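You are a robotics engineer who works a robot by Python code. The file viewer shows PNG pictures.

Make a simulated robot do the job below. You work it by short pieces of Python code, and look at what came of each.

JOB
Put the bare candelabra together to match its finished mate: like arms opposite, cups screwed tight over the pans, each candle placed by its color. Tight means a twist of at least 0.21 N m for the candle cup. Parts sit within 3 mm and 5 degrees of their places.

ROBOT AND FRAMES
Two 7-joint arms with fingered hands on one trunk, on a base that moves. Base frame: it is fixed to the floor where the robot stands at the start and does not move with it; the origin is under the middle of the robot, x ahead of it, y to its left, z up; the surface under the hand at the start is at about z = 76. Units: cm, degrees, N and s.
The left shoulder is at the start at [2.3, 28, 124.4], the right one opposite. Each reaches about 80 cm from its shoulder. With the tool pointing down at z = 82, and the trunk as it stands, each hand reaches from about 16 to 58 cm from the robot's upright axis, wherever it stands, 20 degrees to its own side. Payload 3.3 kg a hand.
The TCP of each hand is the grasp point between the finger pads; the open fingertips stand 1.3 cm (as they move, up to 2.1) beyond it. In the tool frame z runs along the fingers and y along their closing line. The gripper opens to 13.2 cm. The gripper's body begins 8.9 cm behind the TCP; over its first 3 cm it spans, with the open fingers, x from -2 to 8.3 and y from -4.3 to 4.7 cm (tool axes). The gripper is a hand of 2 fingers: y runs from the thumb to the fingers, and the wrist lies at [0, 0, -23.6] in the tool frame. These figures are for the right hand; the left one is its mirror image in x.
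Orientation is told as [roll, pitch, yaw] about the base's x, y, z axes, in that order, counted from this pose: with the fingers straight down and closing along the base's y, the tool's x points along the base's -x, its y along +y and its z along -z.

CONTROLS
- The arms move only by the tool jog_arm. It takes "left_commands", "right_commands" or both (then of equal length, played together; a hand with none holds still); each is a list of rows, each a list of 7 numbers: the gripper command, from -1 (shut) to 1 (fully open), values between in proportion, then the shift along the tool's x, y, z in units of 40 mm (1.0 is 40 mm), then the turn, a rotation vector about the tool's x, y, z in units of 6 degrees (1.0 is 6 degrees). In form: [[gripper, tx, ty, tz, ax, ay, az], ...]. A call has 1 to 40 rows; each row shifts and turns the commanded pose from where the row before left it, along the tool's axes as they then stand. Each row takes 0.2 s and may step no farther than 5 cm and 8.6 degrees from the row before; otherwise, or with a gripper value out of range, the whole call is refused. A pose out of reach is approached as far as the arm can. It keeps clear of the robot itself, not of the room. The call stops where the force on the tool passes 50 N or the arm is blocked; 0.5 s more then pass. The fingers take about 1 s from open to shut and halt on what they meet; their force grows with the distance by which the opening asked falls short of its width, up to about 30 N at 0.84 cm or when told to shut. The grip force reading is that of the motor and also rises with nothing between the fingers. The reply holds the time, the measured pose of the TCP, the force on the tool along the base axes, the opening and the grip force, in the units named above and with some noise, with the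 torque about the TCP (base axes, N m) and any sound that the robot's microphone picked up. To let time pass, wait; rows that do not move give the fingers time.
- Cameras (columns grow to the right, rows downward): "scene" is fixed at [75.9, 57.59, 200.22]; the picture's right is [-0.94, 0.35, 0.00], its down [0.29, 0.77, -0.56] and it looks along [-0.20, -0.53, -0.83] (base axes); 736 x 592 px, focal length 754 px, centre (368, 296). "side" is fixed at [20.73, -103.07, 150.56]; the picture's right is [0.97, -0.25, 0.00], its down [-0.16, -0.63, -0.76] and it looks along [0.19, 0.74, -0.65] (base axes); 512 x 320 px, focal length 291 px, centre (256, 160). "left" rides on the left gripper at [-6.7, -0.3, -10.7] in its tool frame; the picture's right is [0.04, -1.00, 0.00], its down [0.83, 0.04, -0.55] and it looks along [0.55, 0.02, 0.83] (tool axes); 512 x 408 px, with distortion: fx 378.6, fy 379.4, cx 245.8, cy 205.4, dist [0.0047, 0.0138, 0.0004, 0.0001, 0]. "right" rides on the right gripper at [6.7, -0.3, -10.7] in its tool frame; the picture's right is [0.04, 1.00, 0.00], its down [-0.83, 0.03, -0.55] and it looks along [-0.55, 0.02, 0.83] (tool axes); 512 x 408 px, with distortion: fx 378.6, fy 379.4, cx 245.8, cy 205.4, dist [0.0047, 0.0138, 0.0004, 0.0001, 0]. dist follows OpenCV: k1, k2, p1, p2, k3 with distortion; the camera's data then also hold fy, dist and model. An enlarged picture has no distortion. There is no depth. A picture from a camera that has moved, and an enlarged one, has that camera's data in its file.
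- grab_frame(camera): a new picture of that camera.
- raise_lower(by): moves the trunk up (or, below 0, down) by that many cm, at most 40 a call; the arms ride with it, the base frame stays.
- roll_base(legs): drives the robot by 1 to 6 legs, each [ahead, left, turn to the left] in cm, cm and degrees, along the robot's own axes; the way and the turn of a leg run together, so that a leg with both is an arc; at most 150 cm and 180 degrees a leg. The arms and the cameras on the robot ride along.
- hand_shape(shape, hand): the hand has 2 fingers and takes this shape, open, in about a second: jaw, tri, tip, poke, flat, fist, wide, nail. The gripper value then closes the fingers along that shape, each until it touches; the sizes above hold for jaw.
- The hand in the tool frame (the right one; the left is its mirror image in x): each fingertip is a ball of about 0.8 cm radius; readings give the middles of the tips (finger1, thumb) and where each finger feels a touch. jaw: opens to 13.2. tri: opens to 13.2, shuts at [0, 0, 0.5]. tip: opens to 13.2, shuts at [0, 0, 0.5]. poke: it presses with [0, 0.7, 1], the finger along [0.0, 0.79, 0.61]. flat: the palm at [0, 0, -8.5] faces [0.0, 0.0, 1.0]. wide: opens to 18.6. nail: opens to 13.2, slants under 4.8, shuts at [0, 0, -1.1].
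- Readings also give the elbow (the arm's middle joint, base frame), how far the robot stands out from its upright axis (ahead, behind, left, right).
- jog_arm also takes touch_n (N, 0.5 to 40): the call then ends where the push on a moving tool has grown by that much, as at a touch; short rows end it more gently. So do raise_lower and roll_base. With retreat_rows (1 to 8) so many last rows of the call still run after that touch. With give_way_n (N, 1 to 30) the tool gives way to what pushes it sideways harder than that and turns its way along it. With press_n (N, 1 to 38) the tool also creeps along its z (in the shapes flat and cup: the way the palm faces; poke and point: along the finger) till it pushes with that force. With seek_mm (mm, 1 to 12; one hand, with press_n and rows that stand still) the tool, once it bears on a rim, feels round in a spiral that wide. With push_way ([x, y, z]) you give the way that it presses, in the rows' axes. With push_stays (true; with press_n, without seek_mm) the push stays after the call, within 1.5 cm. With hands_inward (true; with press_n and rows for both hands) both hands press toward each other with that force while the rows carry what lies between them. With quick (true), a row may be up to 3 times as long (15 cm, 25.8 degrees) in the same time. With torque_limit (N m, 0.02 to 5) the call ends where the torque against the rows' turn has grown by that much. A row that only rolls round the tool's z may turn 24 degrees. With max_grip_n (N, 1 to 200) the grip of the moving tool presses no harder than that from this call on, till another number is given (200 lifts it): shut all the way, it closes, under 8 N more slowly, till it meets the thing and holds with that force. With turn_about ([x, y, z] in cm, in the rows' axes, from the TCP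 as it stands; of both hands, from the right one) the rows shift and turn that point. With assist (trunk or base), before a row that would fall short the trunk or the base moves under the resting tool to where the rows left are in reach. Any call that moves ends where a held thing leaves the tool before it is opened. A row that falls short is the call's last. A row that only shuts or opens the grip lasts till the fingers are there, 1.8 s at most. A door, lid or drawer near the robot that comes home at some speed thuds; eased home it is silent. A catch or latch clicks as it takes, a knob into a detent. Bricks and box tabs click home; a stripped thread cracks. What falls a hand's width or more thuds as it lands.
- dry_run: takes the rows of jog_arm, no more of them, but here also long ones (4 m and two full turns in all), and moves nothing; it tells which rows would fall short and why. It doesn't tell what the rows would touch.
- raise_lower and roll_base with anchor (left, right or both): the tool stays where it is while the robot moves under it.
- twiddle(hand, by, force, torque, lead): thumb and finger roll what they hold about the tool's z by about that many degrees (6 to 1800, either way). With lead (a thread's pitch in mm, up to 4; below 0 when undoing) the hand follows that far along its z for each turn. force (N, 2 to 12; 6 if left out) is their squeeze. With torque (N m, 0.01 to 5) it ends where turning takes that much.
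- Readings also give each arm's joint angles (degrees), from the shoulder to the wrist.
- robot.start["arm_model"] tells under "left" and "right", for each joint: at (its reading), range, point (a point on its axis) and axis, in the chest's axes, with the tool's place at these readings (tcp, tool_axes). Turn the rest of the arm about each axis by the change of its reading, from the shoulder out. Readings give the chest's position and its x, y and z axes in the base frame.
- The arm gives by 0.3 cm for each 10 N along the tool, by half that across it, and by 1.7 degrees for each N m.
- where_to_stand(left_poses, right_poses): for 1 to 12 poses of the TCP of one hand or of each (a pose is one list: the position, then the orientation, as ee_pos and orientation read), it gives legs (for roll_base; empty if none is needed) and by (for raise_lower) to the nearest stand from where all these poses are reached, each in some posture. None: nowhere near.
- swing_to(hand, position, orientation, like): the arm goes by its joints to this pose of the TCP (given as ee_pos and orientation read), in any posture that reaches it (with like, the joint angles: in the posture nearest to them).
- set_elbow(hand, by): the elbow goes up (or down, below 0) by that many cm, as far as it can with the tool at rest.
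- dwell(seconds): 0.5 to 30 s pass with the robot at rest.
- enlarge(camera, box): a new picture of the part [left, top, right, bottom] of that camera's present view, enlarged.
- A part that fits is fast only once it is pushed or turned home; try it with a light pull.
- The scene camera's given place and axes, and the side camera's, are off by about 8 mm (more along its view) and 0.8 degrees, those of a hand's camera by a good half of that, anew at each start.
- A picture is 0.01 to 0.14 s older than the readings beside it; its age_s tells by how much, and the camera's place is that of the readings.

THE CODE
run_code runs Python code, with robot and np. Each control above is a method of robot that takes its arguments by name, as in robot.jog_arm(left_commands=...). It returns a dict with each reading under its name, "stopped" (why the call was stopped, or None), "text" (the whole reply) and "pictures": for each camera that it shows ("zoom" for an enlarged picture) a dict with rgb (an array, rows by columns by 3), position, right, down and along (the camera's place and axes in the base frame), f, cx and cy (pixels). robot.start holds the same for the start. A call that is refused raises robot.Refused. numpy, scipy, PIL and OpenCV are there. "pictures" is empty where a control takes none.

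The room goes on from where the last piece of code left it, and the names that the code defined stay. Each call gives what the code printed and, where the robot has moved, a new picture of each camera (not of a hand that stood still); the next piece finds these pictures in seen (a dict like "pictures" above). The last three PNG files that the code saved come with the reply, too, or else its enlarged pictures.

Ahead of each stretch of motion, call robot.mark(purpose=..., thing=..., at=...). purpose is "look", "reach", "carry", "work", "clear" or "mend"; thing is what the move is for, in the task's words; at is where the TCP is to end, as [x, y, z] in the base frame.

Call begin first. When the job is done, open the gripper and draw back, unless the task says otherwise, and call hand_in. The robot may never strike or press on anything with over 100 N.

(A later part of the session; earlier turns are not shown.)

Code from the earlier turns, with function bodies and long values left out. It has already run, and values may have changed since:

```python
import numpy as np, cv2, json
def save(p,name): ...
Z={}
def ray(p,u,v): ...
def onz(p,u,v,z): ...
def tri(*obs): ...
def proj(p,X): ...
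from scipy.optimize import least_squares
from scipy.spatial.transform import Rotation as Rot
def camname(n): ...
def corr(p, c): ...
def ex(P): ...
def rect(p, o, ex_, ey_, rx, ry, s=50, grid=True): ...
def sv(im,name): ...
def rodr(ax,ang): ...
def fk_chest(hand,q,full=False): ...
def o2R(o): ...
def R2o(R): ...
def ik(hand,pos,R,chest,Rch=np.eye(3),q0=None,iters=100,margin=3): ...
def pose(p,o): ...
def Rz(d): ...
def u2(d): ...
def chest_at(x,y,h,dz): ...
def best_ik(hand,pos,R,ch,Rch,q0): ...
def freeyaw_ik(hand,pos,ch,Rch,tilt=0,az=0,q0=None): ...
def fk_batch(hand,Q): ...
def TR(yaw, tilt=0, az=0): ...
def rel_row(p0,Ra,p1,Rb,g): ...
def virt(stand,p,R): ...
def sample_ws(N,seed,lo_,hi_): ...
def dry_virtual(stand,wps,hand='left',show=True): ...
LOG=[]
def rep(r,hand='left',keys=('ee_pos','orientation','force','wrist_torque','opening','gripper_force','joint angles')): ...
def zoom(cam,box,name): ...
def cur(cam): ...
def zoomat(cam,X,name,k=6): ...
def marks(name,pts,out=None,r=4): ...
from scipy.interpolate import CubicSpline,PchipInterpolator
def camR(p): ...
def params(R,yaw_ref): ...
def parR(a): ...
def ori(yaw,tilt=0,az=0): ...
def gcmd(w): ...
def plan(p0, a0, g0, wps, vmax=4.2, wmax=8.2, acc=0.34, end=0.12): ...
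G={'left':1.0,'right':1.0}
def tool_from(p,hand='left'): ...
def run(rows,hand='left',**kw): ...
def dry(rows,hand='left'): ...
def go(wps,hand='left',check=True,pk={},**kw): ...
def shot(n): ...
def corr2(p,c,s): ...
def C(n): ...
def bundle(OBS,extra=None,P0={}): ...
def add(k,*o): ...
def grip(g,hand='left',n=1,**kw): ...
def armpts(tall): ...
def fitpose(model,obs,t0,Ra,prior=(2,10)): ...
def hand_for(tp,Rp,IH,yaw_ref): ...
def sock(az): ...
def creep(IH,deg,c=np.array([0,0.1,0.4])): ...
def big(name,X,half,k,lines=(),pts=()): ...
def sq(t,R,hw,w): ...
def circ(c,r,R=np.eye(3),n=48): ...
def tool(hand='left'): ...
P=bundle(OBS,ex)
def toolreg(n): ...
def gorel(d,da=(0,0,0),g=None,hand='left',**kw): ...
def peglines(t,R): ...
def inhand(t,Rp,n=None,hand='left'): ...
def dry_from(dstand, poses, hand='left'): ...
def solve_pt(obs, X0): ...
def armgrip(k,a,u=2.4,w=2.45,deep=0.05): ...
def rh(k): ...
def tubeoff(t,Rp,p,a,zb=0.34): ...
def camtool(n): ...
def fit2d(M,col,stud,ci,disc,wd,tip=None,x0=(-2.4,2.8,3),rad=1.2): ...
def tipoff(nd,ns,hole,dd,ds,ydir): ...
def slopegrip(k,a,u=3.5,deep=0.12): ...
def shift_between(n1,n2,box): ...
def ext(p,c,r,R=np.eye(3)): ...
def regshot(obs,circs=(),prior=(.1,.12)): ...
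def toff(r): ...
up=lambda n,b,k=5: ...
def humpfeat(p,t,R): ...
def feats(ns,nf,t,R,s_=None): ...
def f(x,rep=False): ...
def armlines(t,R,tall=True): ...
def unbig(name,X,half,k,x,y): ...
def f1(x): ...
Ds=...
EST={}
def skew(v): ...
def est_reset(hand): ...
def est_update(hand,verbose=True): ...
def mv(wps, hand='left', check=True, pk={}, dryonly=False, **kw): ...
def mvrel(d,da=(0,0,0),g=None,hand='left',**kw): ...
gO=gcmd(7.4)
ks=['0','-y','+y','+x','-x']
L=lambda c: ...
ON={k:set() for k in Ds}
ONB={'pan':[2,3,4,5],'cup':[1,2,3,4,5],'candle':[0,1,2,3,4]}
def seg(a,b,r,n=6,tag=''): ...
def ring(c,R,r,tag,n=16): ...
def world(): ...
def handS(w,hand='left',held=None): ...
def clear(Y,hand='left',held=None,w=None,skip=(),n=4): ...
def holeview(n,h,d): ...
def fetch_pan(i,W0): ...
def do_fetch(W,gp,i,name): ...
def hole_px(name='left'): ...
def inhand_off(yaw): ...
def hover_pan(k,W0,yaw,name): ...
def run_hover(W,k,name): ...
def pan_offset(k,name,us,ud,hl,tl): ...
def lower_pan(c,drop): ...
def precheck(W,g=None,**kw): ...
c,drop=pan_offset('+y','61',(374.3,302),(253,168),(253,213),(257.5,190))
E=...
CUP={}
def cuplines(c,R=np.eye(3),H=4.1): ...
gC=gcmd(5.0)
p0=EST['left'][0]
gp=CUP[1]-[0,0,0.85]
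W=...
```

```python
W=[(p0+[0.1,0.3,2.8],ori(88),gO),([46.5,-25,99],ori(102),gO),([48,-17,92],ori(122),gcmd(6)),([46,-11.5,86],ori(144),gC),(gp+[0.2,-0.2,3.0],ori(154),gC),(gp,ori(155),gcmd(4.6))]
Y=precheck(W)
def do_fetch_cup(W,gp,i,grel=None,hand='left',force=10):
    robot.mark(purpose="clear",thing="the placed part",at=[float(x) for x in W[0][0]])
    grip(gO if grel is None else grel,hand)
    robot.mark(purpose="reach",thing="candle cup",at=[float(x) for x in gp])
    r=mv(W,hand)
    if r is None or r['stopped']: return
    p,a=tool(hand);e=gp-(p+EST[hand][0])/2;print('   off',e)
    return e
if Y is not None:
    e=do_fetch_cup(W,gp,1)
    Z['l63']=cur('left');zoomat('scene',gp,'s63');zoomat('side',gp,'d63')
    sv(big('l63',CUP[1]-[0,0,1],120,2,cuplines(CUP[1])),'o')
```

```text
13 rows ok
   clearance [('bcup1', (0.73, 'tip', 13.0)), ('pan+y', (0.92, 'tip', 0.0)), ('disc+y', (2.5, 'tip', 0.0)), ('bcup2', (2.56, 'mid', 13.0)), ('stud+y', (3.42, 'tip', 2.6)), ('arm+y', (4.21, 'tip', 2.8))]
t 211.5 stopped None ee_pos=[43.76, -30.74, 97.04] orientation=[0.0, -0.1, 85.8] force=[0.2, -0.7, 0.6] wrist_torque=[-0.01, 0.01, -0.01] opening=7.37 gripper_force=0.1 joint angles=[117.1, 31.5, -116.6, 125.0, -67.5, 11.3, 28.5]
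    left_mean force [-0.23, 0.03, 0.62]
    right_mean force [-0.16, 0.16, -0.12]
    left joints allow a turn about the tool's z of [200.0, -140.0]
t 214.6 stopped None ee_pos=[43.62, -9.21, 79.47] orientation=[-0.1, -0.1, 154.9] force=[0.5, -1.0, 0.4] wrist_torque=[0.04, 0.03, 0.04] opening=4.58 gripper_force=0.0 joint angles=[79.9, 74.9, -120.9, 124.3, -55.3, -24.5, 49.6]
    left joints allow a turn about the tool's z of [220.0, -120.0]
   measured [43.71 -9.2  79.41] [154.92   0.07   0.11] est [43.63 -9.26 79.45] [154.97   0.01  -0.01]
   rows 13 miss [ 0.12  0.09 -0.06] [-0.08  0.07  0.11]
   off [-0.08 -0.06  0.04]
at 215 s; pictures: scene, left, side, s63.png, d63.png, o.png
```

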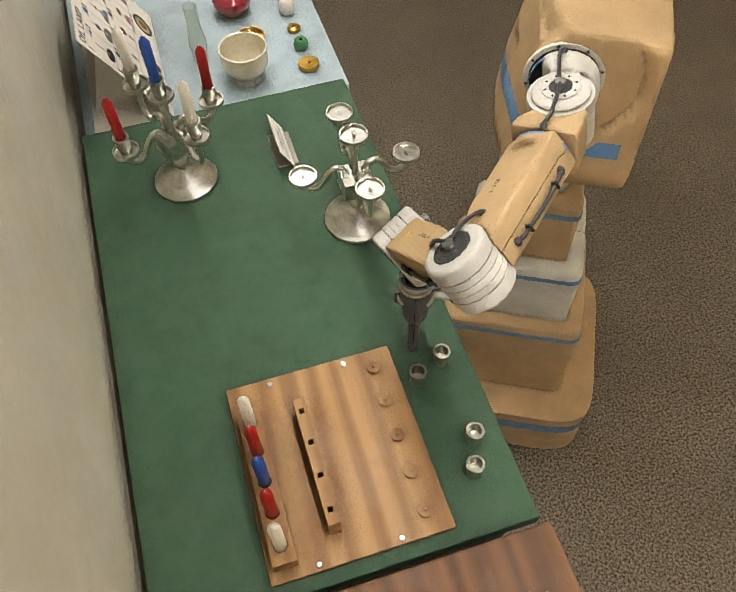

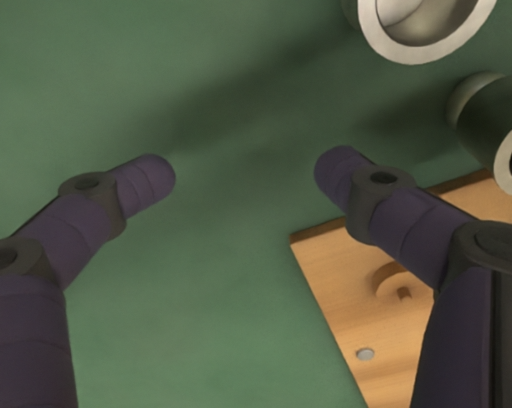

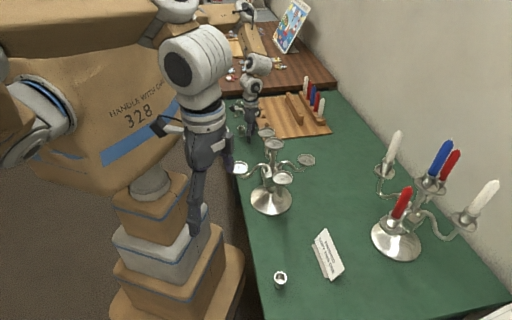

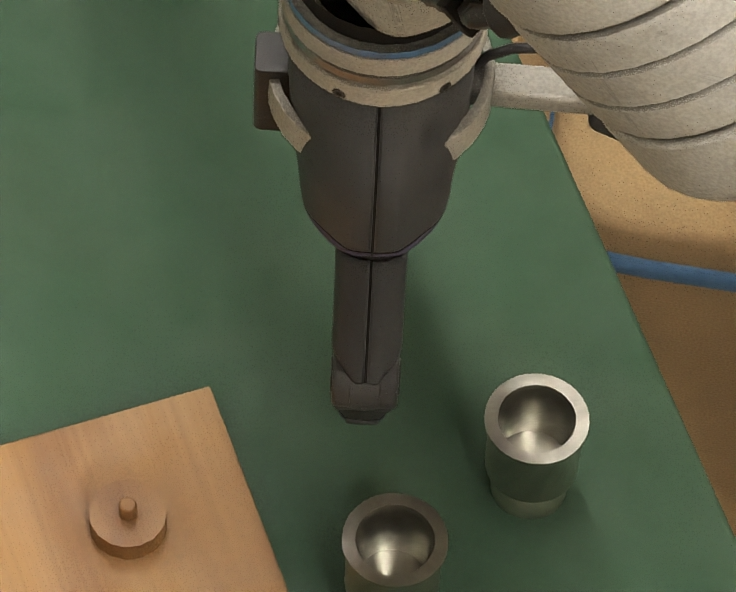

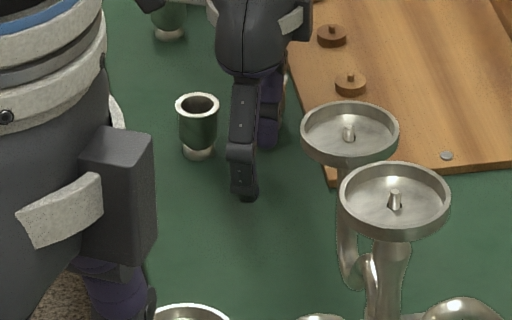

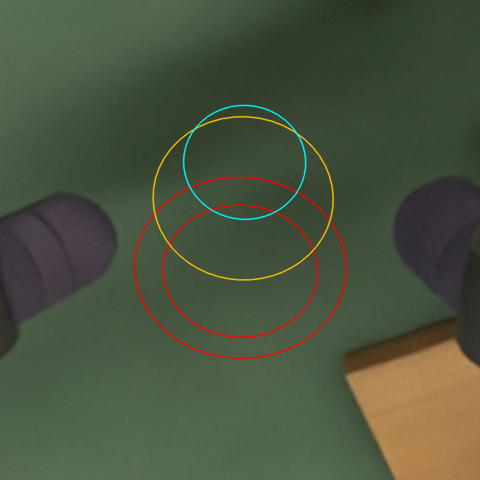

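```python
print(LOG[-1]['text'])
c=onz(C('s63'),395,540,80.32);print(c)
zoomat('scene',(c+CUP[2])/2-[0,0,1.5],'s63b');zoom('left',[312,0,512,200],'l63b')
```

```text
t: 214.6
left_ee_pos: [43.62, -9.21, 79.47]
left_orientation: [-0.1, -0.1, 154.9]
left_force: [0.5, -1.0, 0.4]
left_wrist_torque: [0.04, 0.03, 0.04]
left_opening: 4.58
left_gripper_force: 0.0
left_shape: jaw
left_fingertips: [[-0.06, 3.11, 0.55], [-0.1, -3.19, 0.48]]
left_joint angles: [79.9, 74.9, -120.9, 124.3, -55.3, -24.5, 49.6]
left_elbow: [43.89, 7.93, 120.91]
right_ee_pos: [22.73, -69.27, 113.82]
right_orientation: [0.0, 0.1, -32.2]
right_force: [0.5, -0.1, 0.2]
right_wrist_torque: [-0.03, -0.02, -0.02]
right_opening: 13.18
right_gripper_force: 0.0
right_shape: jaw
right_fingertips: [[-0.03, 7.38, 0.51], [-0.04, -7.41, 0.57]]
right_joint angles: [140.3, 25.5, -113.7, 108.1, -76.1, 41.6, 78.4]
right_elbow: [1.86, -76.19, 144.31]
left joints allow a turn about the tool's z of: [220.0, -120.0]
trunk travel left (down, up): [-52.3, 23.8]
robot x, y, heading: [4.38, -32.51, -32.2]
stands out: [39.5, 31.1, 62.5, 44.6]
chest position: [5.0, -33.09, 124.4]
chest axes: [[0.8457, -0.5333, -0.0174], [0.5334, 0.8459, -0.0011], [0.0153, -0.0083, 0.9998]]
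[46.39 -0.6  80.32]
at 215 s; pictures: s63b.png, l63b.png
```

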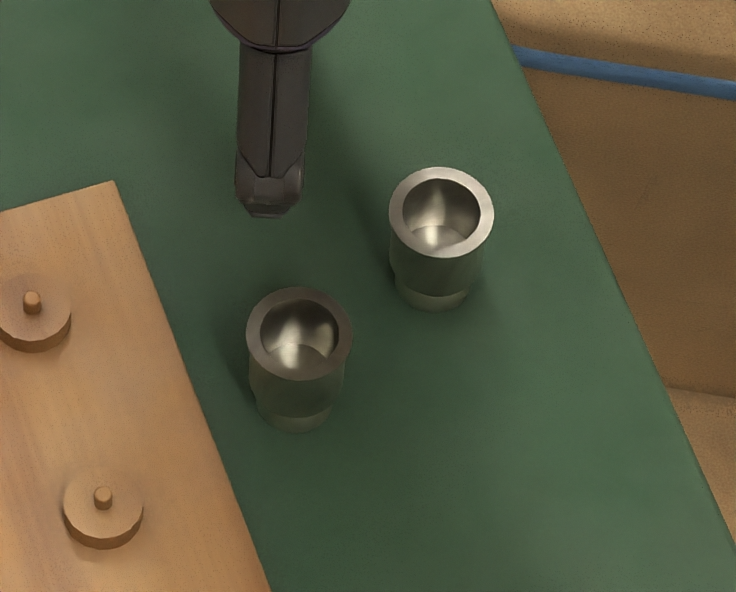

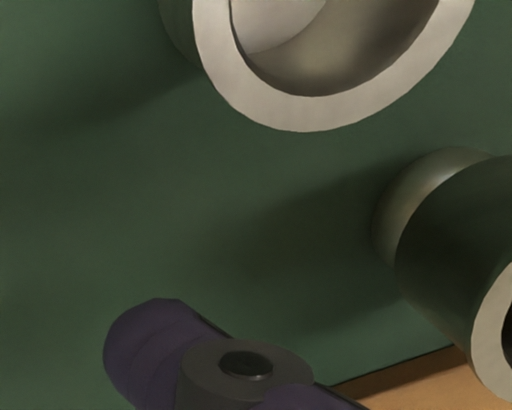

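```python
s_=least_squares(lambda x:ext(C('s63b'),[x[0],x[1],80.27],1.6)-[246,352.5,287,380],c[:2]);print(s_.x,s_.fun)
s2=least_squares(lambda x:ext(C('s63b'),[x[0],x[1],80.27],1.6)-[389,494,167,258],c[:2]);print(s2.x,s2.fun,CUP[2])
CUP[1]=np.r_[s_.x+[0.01,0.02],80.32];P['cup1']=CUP[1].copy()
clear0=clear
def lagged(Y,tau=1.1):
    n=len(Y);ss=np.arange(0,n+3,0.1);Yi=np.array([np.interp(ss,np.arange(n),Y[:,j]) for j in range(7)]).T
    o=Yi.copy()
    for i in range(1,len(o)): o[i]=o[i-1]+(Yi[i]-o[i-1])*0.1/tau
    return o[::10]
def clear(Y,**kw):
    clear0(Y,**kw);clear0(lagged(Y),**kw)
print('the path just run:');ONB_=list(ONB['cup']);Pc=P['cup1'];P['cup1']=np.array([43.59,-9.29,80.32]);clear0(lagged(Y),n=3);P['cup1']=Pc
p0=EST['left'][0];gp=CUP[1]-[0,0,0.85]
W=[(p0+[0.2,0.2,3.0],ori(160),gC),([45.2,-4.8,85.2],ori(182),gC),(gp+[0,0,4.3],ori(200),gC),(gp+[0,0,2.2],ori(202),gC),(gp,ori(202),gcmd(4.8))]
Y=precheck(W,g=G['left'])
```

```text
[46.38 -0.64] [-0.16  0.16 -0.65  0.63]
[40.71 -2.88] [-0.11  0.11 -0.09  0.08] [40.72 -2.87 80.32]
the path just run:
   clearance [('bcup1', (0.71, 'tip', 13.4)), ('pan+y', (0.92, 'tip', 0.0)), ('disc+y', (2.5, 'tip', 0.0))]
10 rows ok
   clearance [('bcup1', (0.85, 'tip', 10.0)), ('bcup2', (2.58, 'mid', 0.0))]
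   clearance [('bcup1', (0.76, 'tip', 10.2)), ('bcup2', (2.58, 'mid', 0.0))]
at 215 s; pictures: scene, side
```

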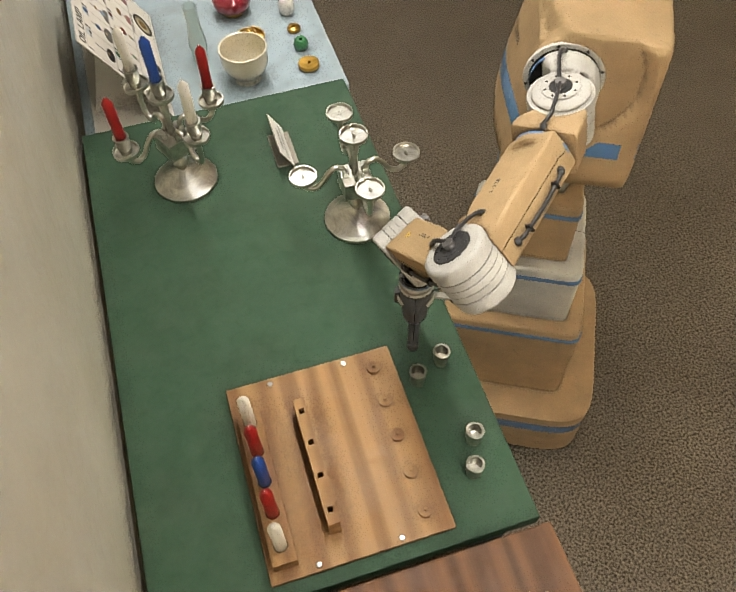

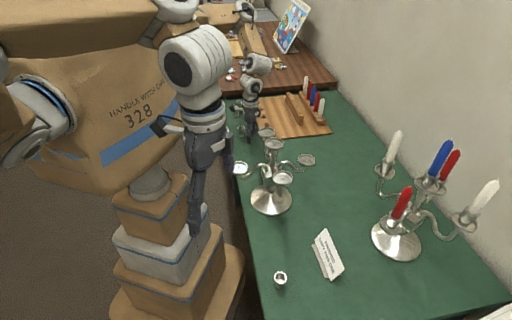

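```python
def plan(p0,a0,g0,wps,vmax=4.2,wmax=8.2,acc=0.34,end=0.12,tail=None,head=None):
    X=[np.r_[p0,a0,g0]]
    for w in wps:
        X.append(np.r_[w[0],X[-1][3:6] if len(w)<2 or w[1] is None else w[1],X[-1][6] if len(w)<3 or w[2] is None else w[2]])
    X=np.array(X)
    d=np.maximum(np.maximum(np.linalg.norm(np.diff(X[:,:3],axis=0),axis=1)/vmax,np.linalg.norm(np.diff(X[:,3:6],axis=0),axis=1)/wmax),1e-3)
    s=np.r_[0,np.cumsum(d)]
    f=PchipInterpolator(s,X)
    ss=np.linspace(0,s[-1],800);Y=f(ss)
    Rs=Rot.from_rotvec(np.radians(np.c_[Y[:,4:6],np.zeros(len(Y))]))*Rot.from_euler('z',Y[:,3:4],degrees=True)
    dl=np.maximum(np.linalg.norm(np.diff(Y[:,:3],axis=0),axis=1)/vmax,np.degrees((Rs[:-1].inv()*Rs[1:]).magnitude())/wmax)+1e-9
    L=np.r_[0,np.cumsum(dl)];Lm=(L[1:]+L[:-1])/2
    v=np.minimum(1,np.minimum(np.sqrt(end**2+2*acc*Lm),np.sqrt(end**2+2*acc*0.6*(L[-1]-Lm))))
    if tail: v=np.minimum(v,np.sqrt((tail[1]/vmax)**2+2*acc*0.45*np.maximum(0,L[-1]-Lm-tail[0]/vmax)))
    if head: v=np.minimum(v,np.sqrt((head[1]/vmax)**2+2*acc*0.6*np.maximum(0,Lm-head[0]/vmax)))
    T=np.r_[0,np.cumsum(dl/v)];n=max(1,int(np.ceil(T[-1])))
    Yk=f(np.interp(np.linspace(0,T[-1],n+1),T,ss));Yk[-1]=X[-1]
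    rows=[rel_row(Yk[i,:3],parR(Yk[i,3:6]),Yk[i+1,:3],parR(Yk[i+1,3:6]),np.clip(Yk[i+1,6],-1,1)) for i in range(n)]
    return [[float(x) for x in r] for r in rows],Yk
robot.mark(purpose="mend",thing="candle cup that was pushed along the cloth",at=[float(x) for x in gp])
r=mv(W,pk=dict(vmax=3,tail=(4.5,0.9)))
Z['l64']=cur('left');zoomat('scene',gp,'s64')
sv(big('l64',CUP[1]-[0,0,1],120,2,cuplines(CUP[1])),'o')
```

```text
t 218.5 stopped None ee_pos=[46.44, -0.63, 79.38] orientation=[-0.1, 0.1, -157.9] force=[0.6, -0.2, -0.9] wrist_torque=[0.02, 0.01, 0.0] opening=4.74 gripper_force=0.0 joint angles=[82.7, 90.8, -121.8, 116.1, -52.9, -16.5, 74.1]
    left joints allow a turn about the tool's z of [240.0, -90.0]
   measured [46.38 -0.64 79.48] [202.11   0.04  -0.09] est [46.38 -0.62 79.47] [202.01   0.    -0.01]
   rows 14 miss [-0.01 -0.02  0.01] [ 0.11  0.04 -0.09]
at 219 s; pictures: scene, left, side, s64.png, o.png
```

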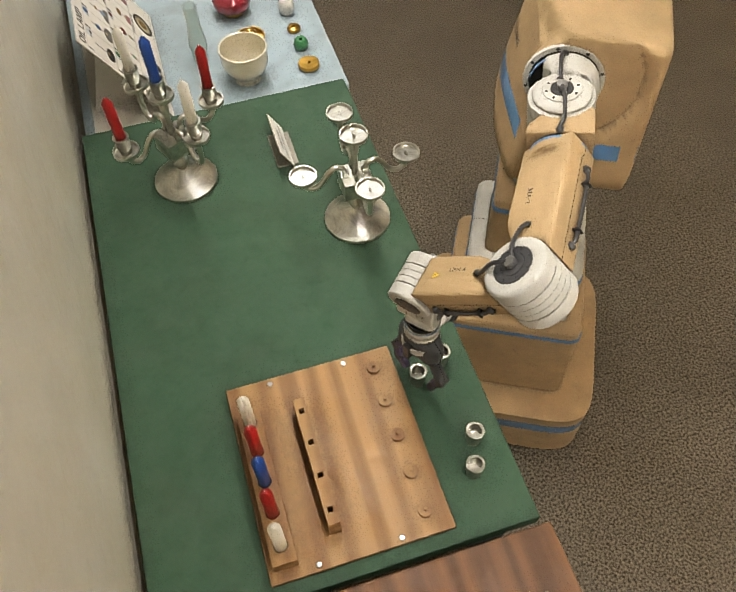

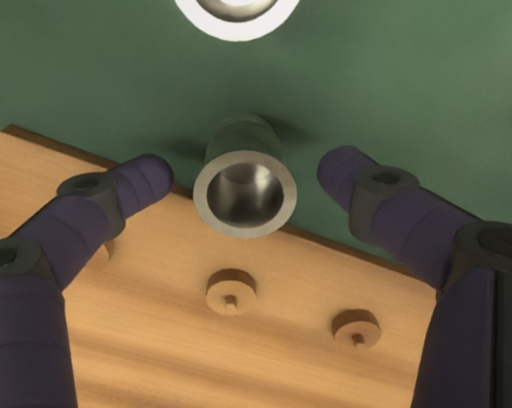

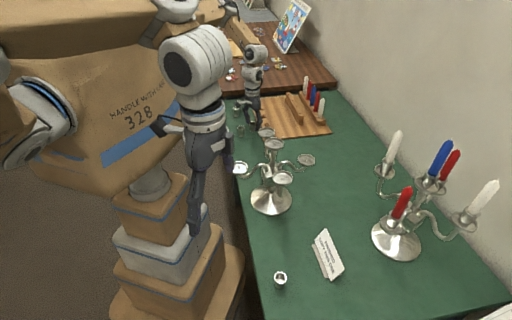

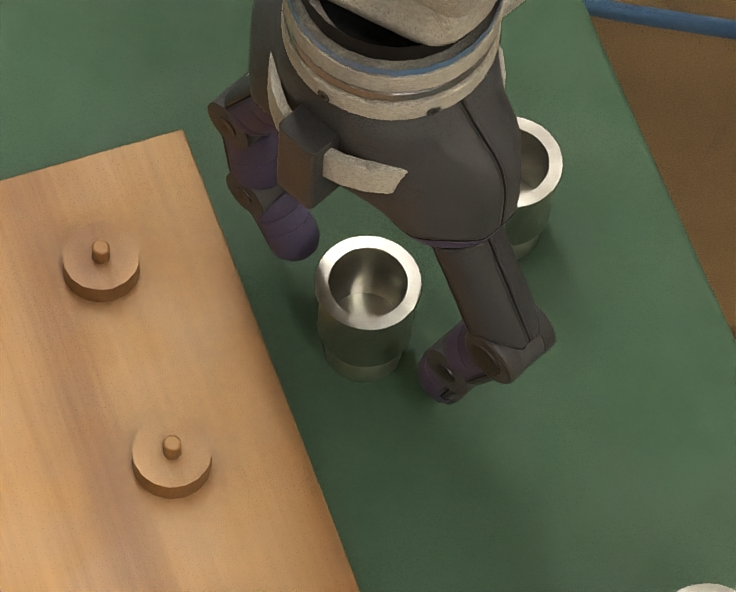

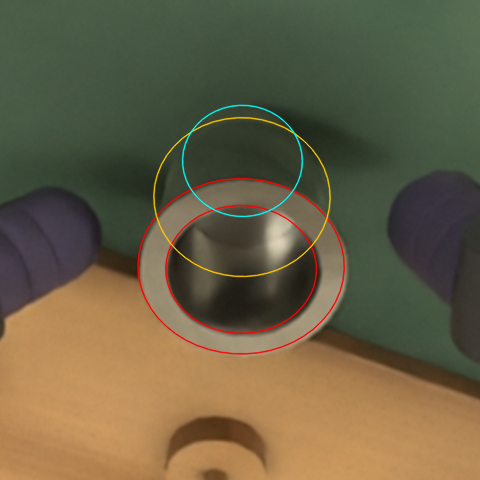

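```python
robot.mark(purpose="reach",thing="candle cup",at=[float(x) for x in gp])
r=grip(-1,max_grip_n=10);toff(r);print(r['left_fingertips'])
BOXC=[245-100,180-80,245+100,180+80]
zoom('left',BOXC,'l65');zoomat('scene',gp,'s65')
```

```text
t 219.9 stopped None ee_pos=[46.45, -0.62, 79.35] orientation=[-0.1, 0.1, -157.9] force=[0.1, 0.6, -0.1] wrist_torque=[0.0, -0.02, 0.01] opening=2.63 gripper_force=9.5 joint angles=[82.7, 90.8, -121.8, 116.1, -52.8, -16.5, 74.1]
    left_mean force [-0.11, -0.1, -0.01]
    left_touch [[0.17, 1.48, 0.43], [-0.12, -1.5, 0.45]]
    right_mean force [-0.18, -0.09, -0.21]
    left joints allow a turn about the tool's z of [240.0, -90.0]
  touch offset x,z [ 0.01 -0.01]
[[0.03, 2.05, 0.49], [0.01, -2.08, 0.4]]
at 220 s; pictures: scene, left, side, l65.png, s65.png
```

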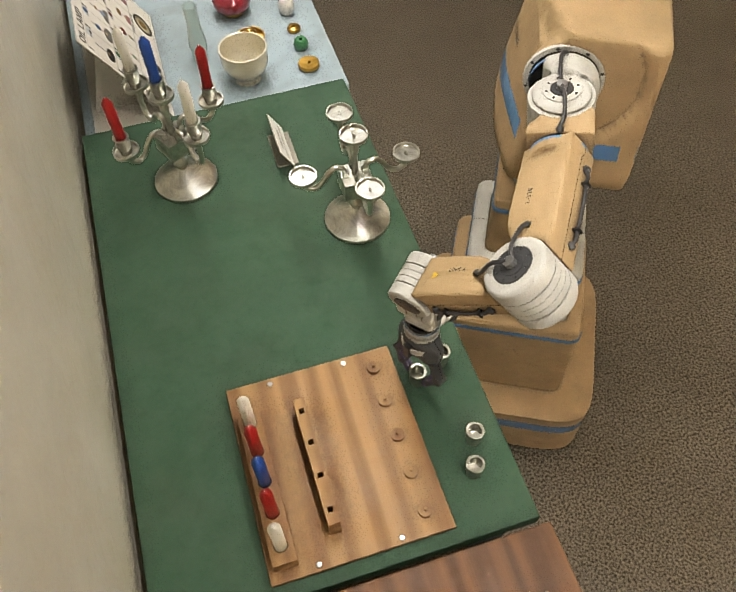

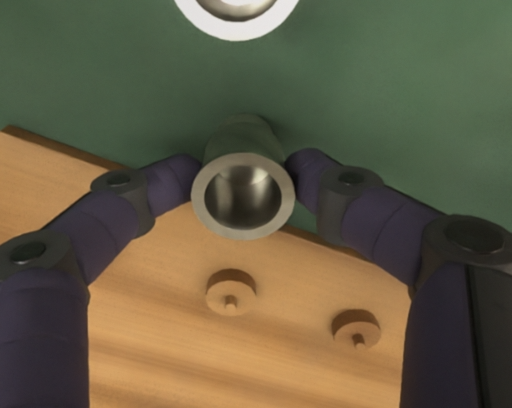

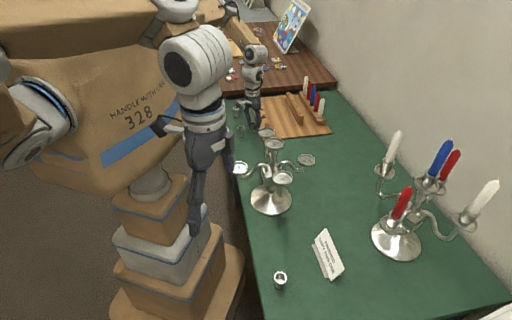

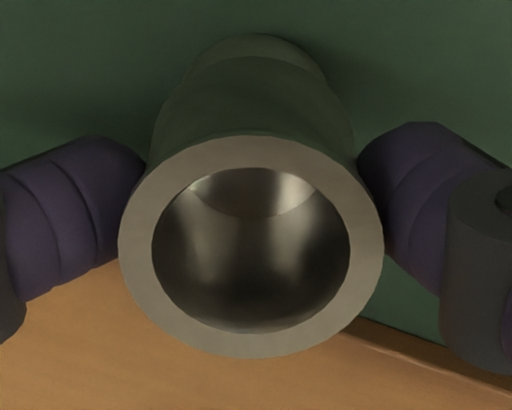

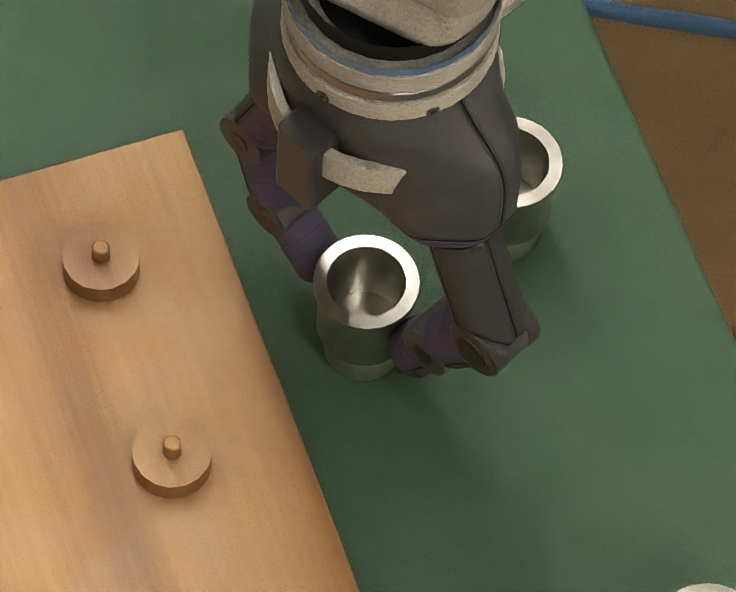

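```python
ONB['cup'].remove(1)
zoomat('scene',[43.2,-41,95.5],'s65b',k=5.6);zoomat('side',[42.8,-42.5,96],'d65b',k=5.2)
L=lambda c:[(circ(c+[0,0,0.26],.36),(255,0,0)),(circ(c+[0,0,1.1],0.2),(0,0,255)),(circ(c+[0,0,0.8],2.7),(255,0,0))]
sv(np.vstack([np.hstack([big('s65b',Ds[k]+[0,0,.7],24,6,L(Ds[k])) for k in ks]),np.hstack([big('d65b',Ds[k]+[0,0,.7],18,8,L(Ds[k])) for k in ks])]),'o')
```

```text
at 220 s; pictures: s65b.png, d65b.png, o.png
```

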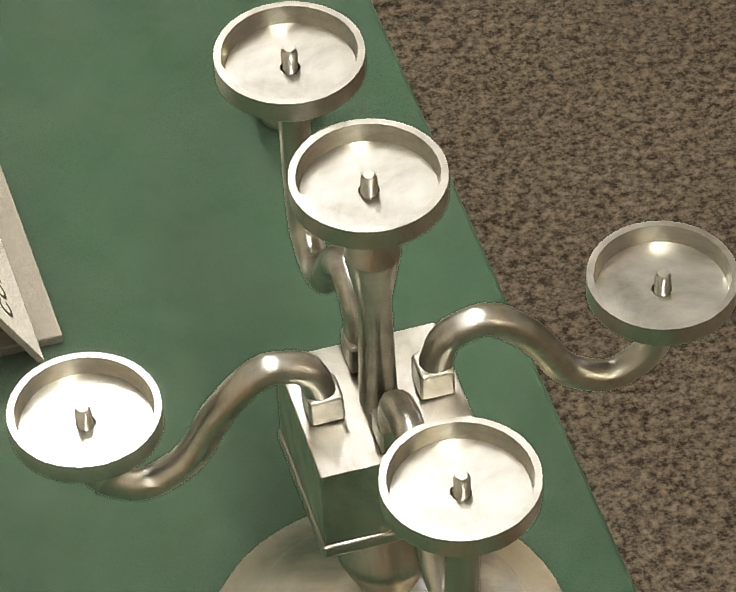

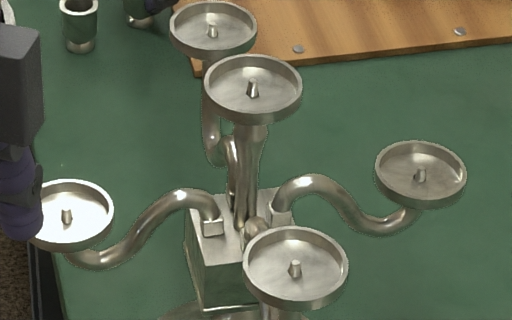

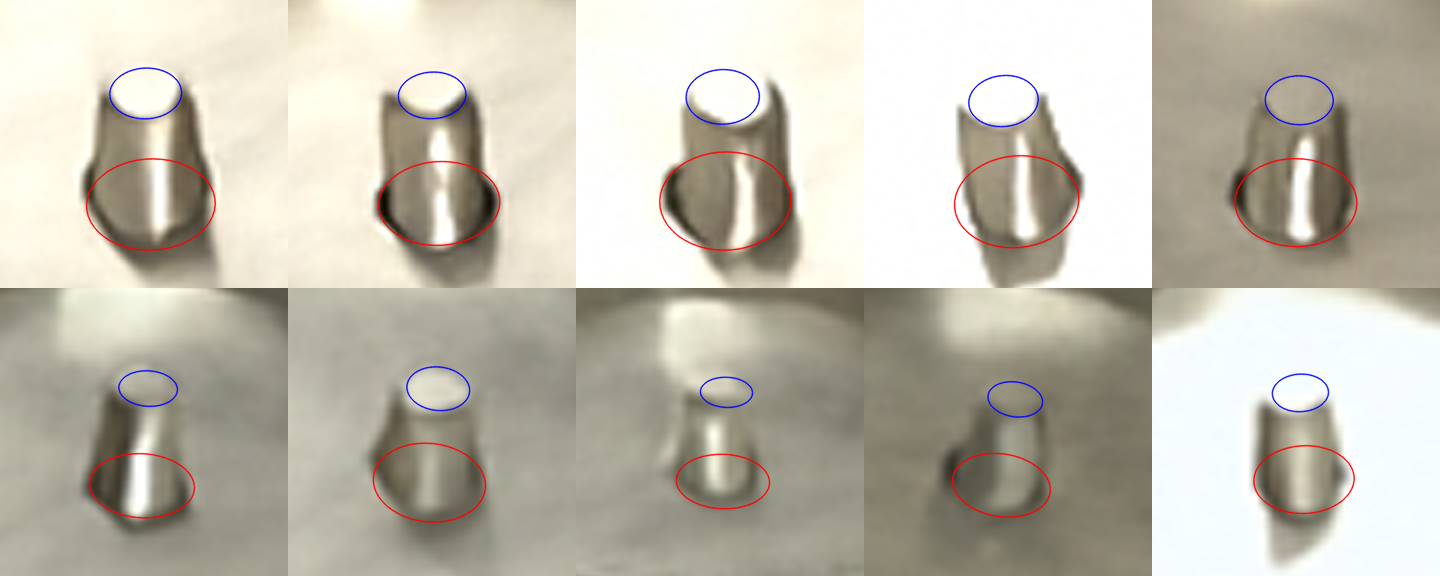

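```python
Ds['+y']=Ds['+y']+[-0.07,0.02,0]
HC=[(np.array([0,0,z]),r_,'held') for z,r_ in [(0.5,1.55),(1.3,1.45),(2.1,1.15)]]+[(np.array([.9*np.cos(a),.9*np.sin(a),2.9]),.32,'held') for a in np.arange(8)*np.pi/4]+[(np.array([0,0,2.9]),.3,'held')]
p0=EST['left'][0];k='+x';hv=Ds[k]+[0,0,4.8]
W=[(p0+[0.1,-0.1,2.5],ori(202),None),([50.5,-8,87],ori(206),None),([53.5,-23,95],ori(220),None),([53.6,-36,99.8],ori(231),None),(hv+[0,0.3,2],ori(235),None),(hv,ori(235),None)]
PKC=dict(vmax=3.4,tail=(2.5,0.8),head=(1.5,1.0))
Y=mv(W,dryonly=True,pk=PKC)
if Y is not None:
    clear(Y,held=HC,w=2.7,n=5)
    robot.mark(purpose="carry",thing="candle cup onto the +x stud",at=[float(x) for x in Ds[k]+[0,0,4.2]])
    r=mv(W,pk=PKC);toff(r)
    zoomat('scene',Ds[k]+[0,0,3],'s66');zoomat('side',Ds[k]+[0,0,3],'d66');zoom('left',BOXC,'l66')
```

```text
23 rows ok
   clearance [('stud+x', (0.43, 'held', 23.0)), ('pan+x', (1.29, 'held', 23.0)), ('bcup2', (2.98, 'held', 1.2)), ('disc+x', (4.02, 'held', 18.9)), ('pan0', (4.74, 'mid', 17.9))]
   clearance [('stud+x', (0.47, 'held', 26.0)), ('pan+x', (1.31, 'held', 26.0)), ('bcup2', (2.98, 'held', 1.9)), ('disc+x', (3.72, 'held', 20.4)), ('pan+y', (4.64, 'mid', 15.6))]
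t 225.6 stopped None ee_pos=[53.39, -41.99, 96.5] orientation=[-0.2, 0.2, -124.8] force=[0.3, -0.9, -0.5] wrist_torque=[0.03, 0.0, -0.02] opening=2.57 gripper_force=10.1 joint angles=[108.6, 11.3, -117.9, 74.4, -71.0, 23.0, 150.2]
    left_touch [[0.04, 1.43, 0.5], [-0.11, -1.39, 0.46]]
    left joints allow a turn about the tool's z of [340.0, -30.0]
   measured [ 53.39 -42.06  96.54] [235.23   0.12  -0.03] est [ 53.38 -42.13  96.57] [235.04   0.01   0.  ]
   rows 23 miss [ 0.03  0.1  -0.05] [ 0.23  0.12 -0.03]
  touch offset x,z [-0.02  0.04]
at 226 s; pictures: scene, left, side, s66.png, d66.png, l66.png
```

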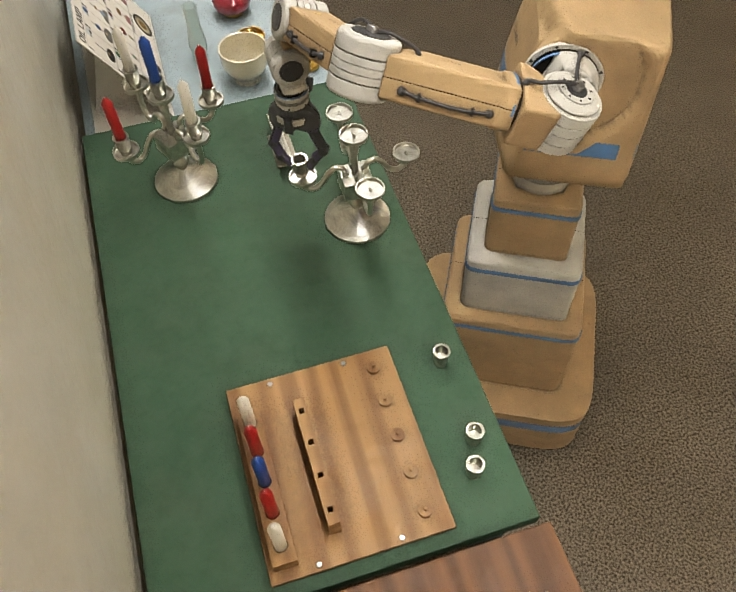

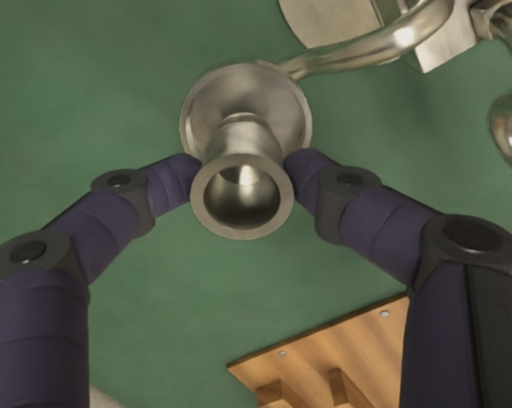

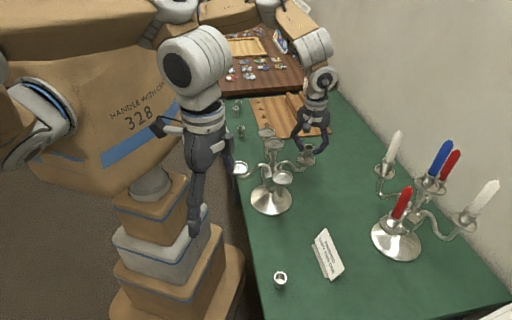

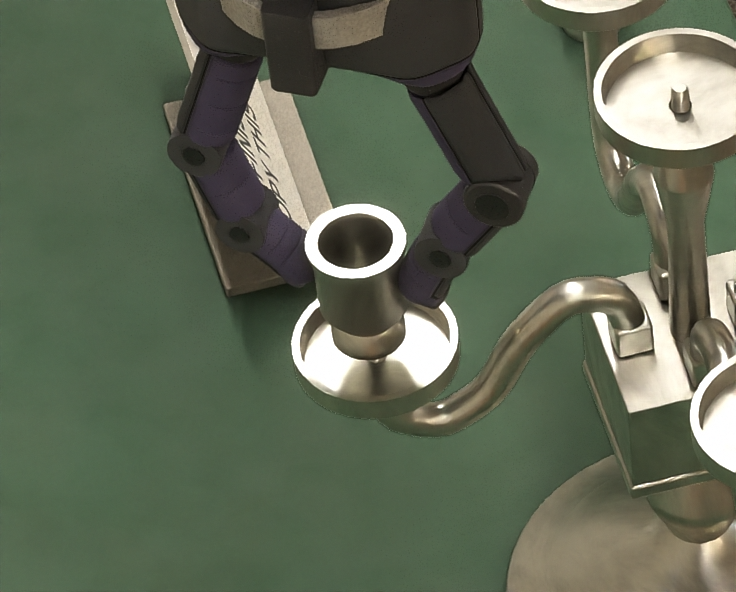

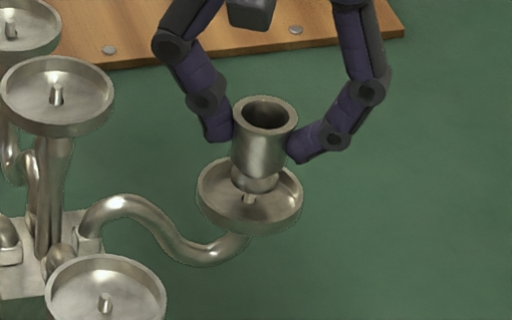

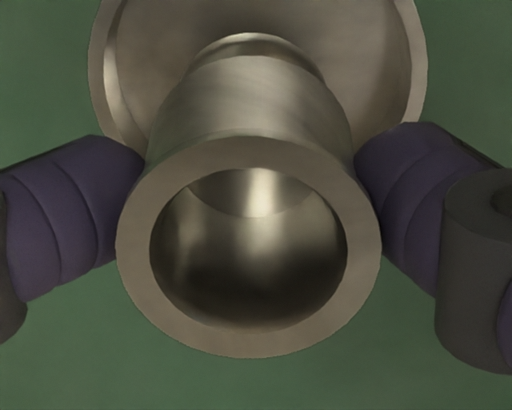

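```python
def cupfit(name,es,ed,k):
    s_=least_squares(lambda x:np.r_[ext(C('s'+name),x,1.6)-es,0.7*(ext(C('d'+name),x,1.6)-ed)],Ds[k]+[0,0,5.5]);c=s_.x
    print('rim',c,np.round(s_.fun,1),'rel. to disc',c-Ds[k])
    Ls=lambda c:[(circ(c,1.6),(255,0,0)),(circ(c-[0,0,4.0],1.2),(0,255,255)),(circ(Ds[k]+[0,0,.8],2.7),(255,0,255)),(circ(Ds[k]+[0,0,.26],.3),(255,0,255))]
    sv(np.hstack([big('s'+name,c-[0,0,2.7],120,2,Ls(c)),big('d'+name,c-[0,0,2.7],80,3,Ls(c)),big('l'+name,c-[0,0,2.7],240,1,Ls(c))]),'o')
    return c
c=cupfit('66',[305,407,203,278],[233,298,95,135],'+x')
```

```text
rim [ 53.52 -42.05  97.49] [-0.1 -0.2  0.5 -0.5 -0.4 -0.3 -0.   0. ] rel. to disc [0.16 0.11 5.7 ]
at 226 s; pictures: o.png
```

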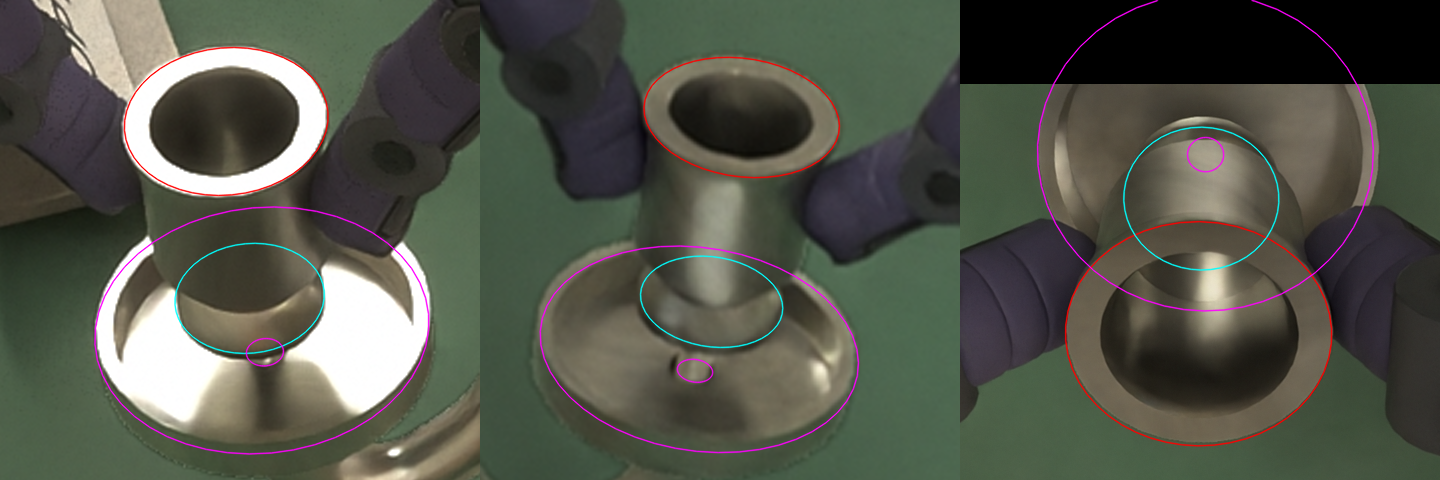

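```python
p0,a0,_=EST['left'];z0=p0[2]
r=mv([(p0+[-0.14,-0.08,-0.25],a0,None),(p0+[-0.14,-0.08,-1.3],a0,None)],pk=dict(vmax=0.2),touch_n=2.3);toff(r)
print('down',z0-EST['left'][0][2])
zoomat('scene',Ds[k]+[0,0,3],'s67');zoomat('side',Ds[k]+[0,0,3],'d67');zoom('left',BOXC,'l67')
```

```text
t 227.3 stopped stopped in row 6 (left hand): the force on the tool changed by as much as was asked; the commanded pose now lies on the row's line, as far along as the tool got ee_pos=[53.27, -42.15, 96.01] orientation=[-0.2, 0.2, -124.8] force=[-0.4, 0.8, -0.7] wrist_torque=[0.02, -0.06, 0.02] opening=2.6 gripper_force=9.8 joint angles=[108.0, 11.3, -117.7, 74.8, -70.9, 22.3, 150.6]
    left_touch [[0.12, 1.51, 0.55], [-0.13, -1.43, 0.48]]
    left joints allow a turn about the tool's z of [340.0, -30.0]
    stopped in row 6 (left hand) the force on the tool changed by as much as was asked; the commanded pose now lies on the row's line, as far along as the tool got
   measured [ 53.25 -42.14  96.03] [235.19   0.18   0.02] est [ 53.25 -42.19  96.03] [235.05   0.02   0.  ]
   rows 10 miss [0.01 0.07 0.76] [0.15 0.17 0.02]
  touch offset x,z [0.01 0.07]
down 0.5377737442636175
at 227 s; pictures: scene, left, side, s67.png, d67.png, l67.png
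```

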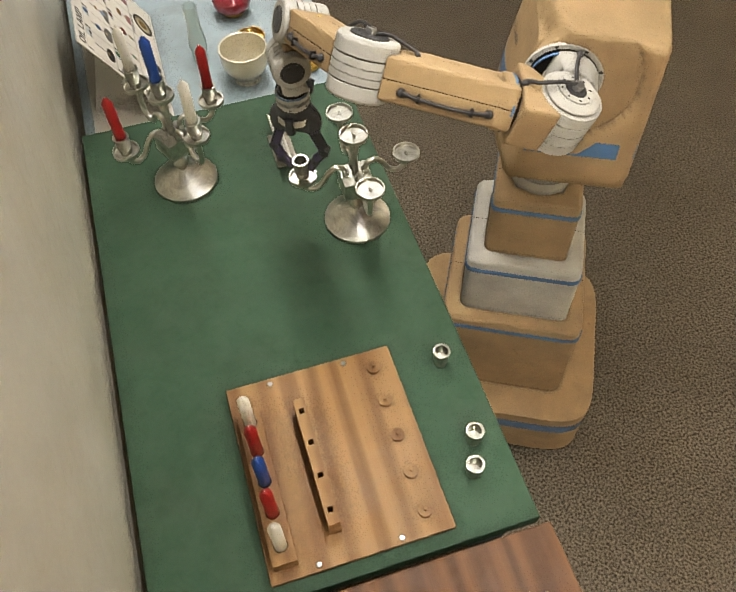

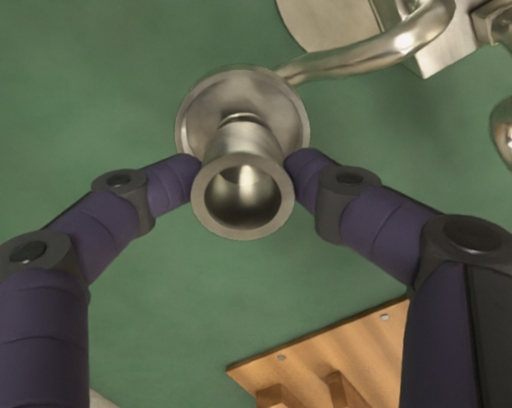

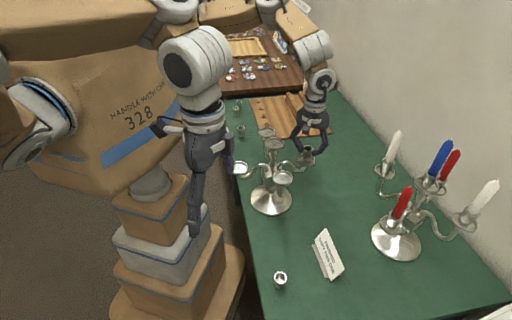

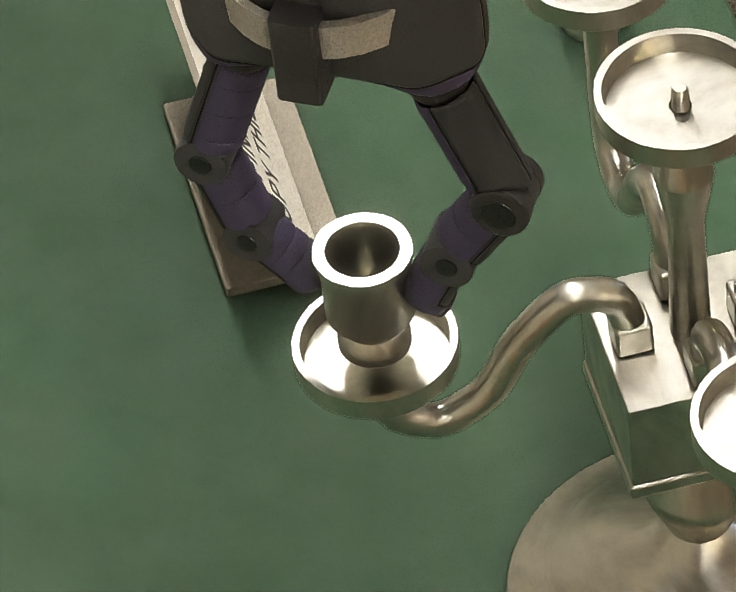

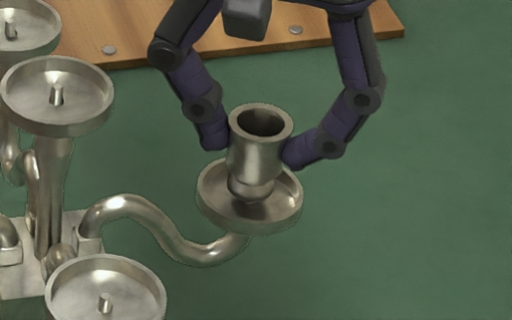

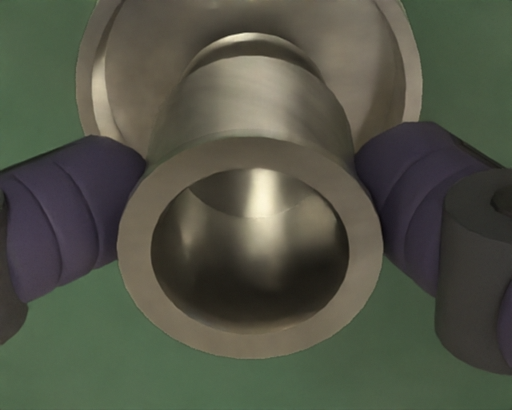

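```python
c=cupfit('67',[312,413.5,212,287.5],[228.5,293.5,102.5,142],'+x')
```

```text
rim [ 53.35 -42.02  97.04] [-0.2 -0.1  0.8 -0.8 -0.3 -0.4 -0.2  0.2] rel. to disc [-0.01  0.14  5.25]
at 227 s; pictures: o.png
```

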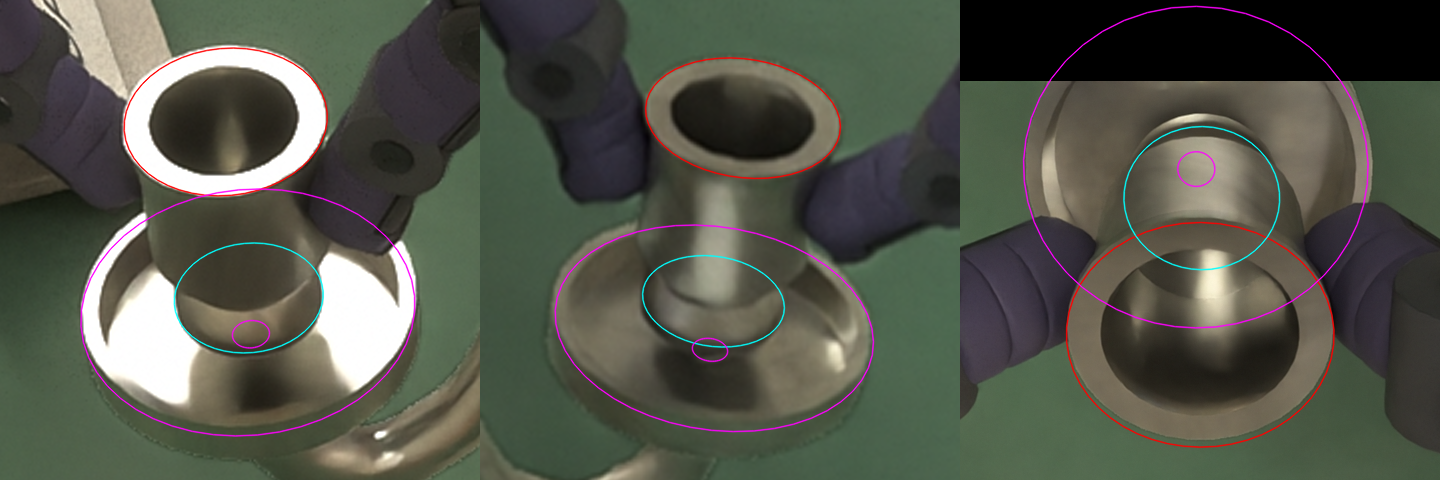

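```python
p0,a0,_=EST['left']
r=mv([(p0+[0.0,-0.07,-0.1],a0,None),(p0+[0.0,-0.07,-0.8],a0,None)],pk=dict(vmax=0.15),touch_n=3);toff(r)
print('down',z0-EST['left'][0][2])
zoomat('scene',Ds[k]+[0,0,3],'s68');zoomat('side',Ds[k]+[0,0,3],'d68');zoom('left',BOXC,'l68')
```

```text
t 229.4 stopped stopped in row 8 (left hand): the force on the tool changed by as much as was asked; the commanded pose now lies on the row's line, as far along as the tool got ee_pos=[53.24, -42.24, 95.52] orientation=[-0.2, 0.2, -124.8] force=[1.8, -1.0, 0.0] wrist_torque=[0.01, 0.01, 0.03] opening=2.58 gripper_force=10.2 joint angles=[107.4, 11.2, -117.7, 74.5, -70.6, 21.8, 150.5]
    left_touch [[0.1, 1.5, 0.48], [-0.07, -1.38, 0.47]]
    left joints allow a turn about the tool's z of [340.0, -30.0]
    stopped in row 8 (left hand) the force on the tool changed by as much as was asked; the commanded pose now lies on the row's line, as far along as the tool got
   measured [ 53.24 -42.19  95.57] [235.18   0.13  -0.03] est [ 53.25 -42.24  95.57] [235.07   0.02  -0.01]
   rows 9 miss [-0.01  0.07  0.33] [ 0.13  0.11 -0.03]
  touch offset x,z [0.03 0.06]
down 1.0038306025323749
at 229 s; pictures: scene, left, side, s68.png, d68.png, l68.png
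```

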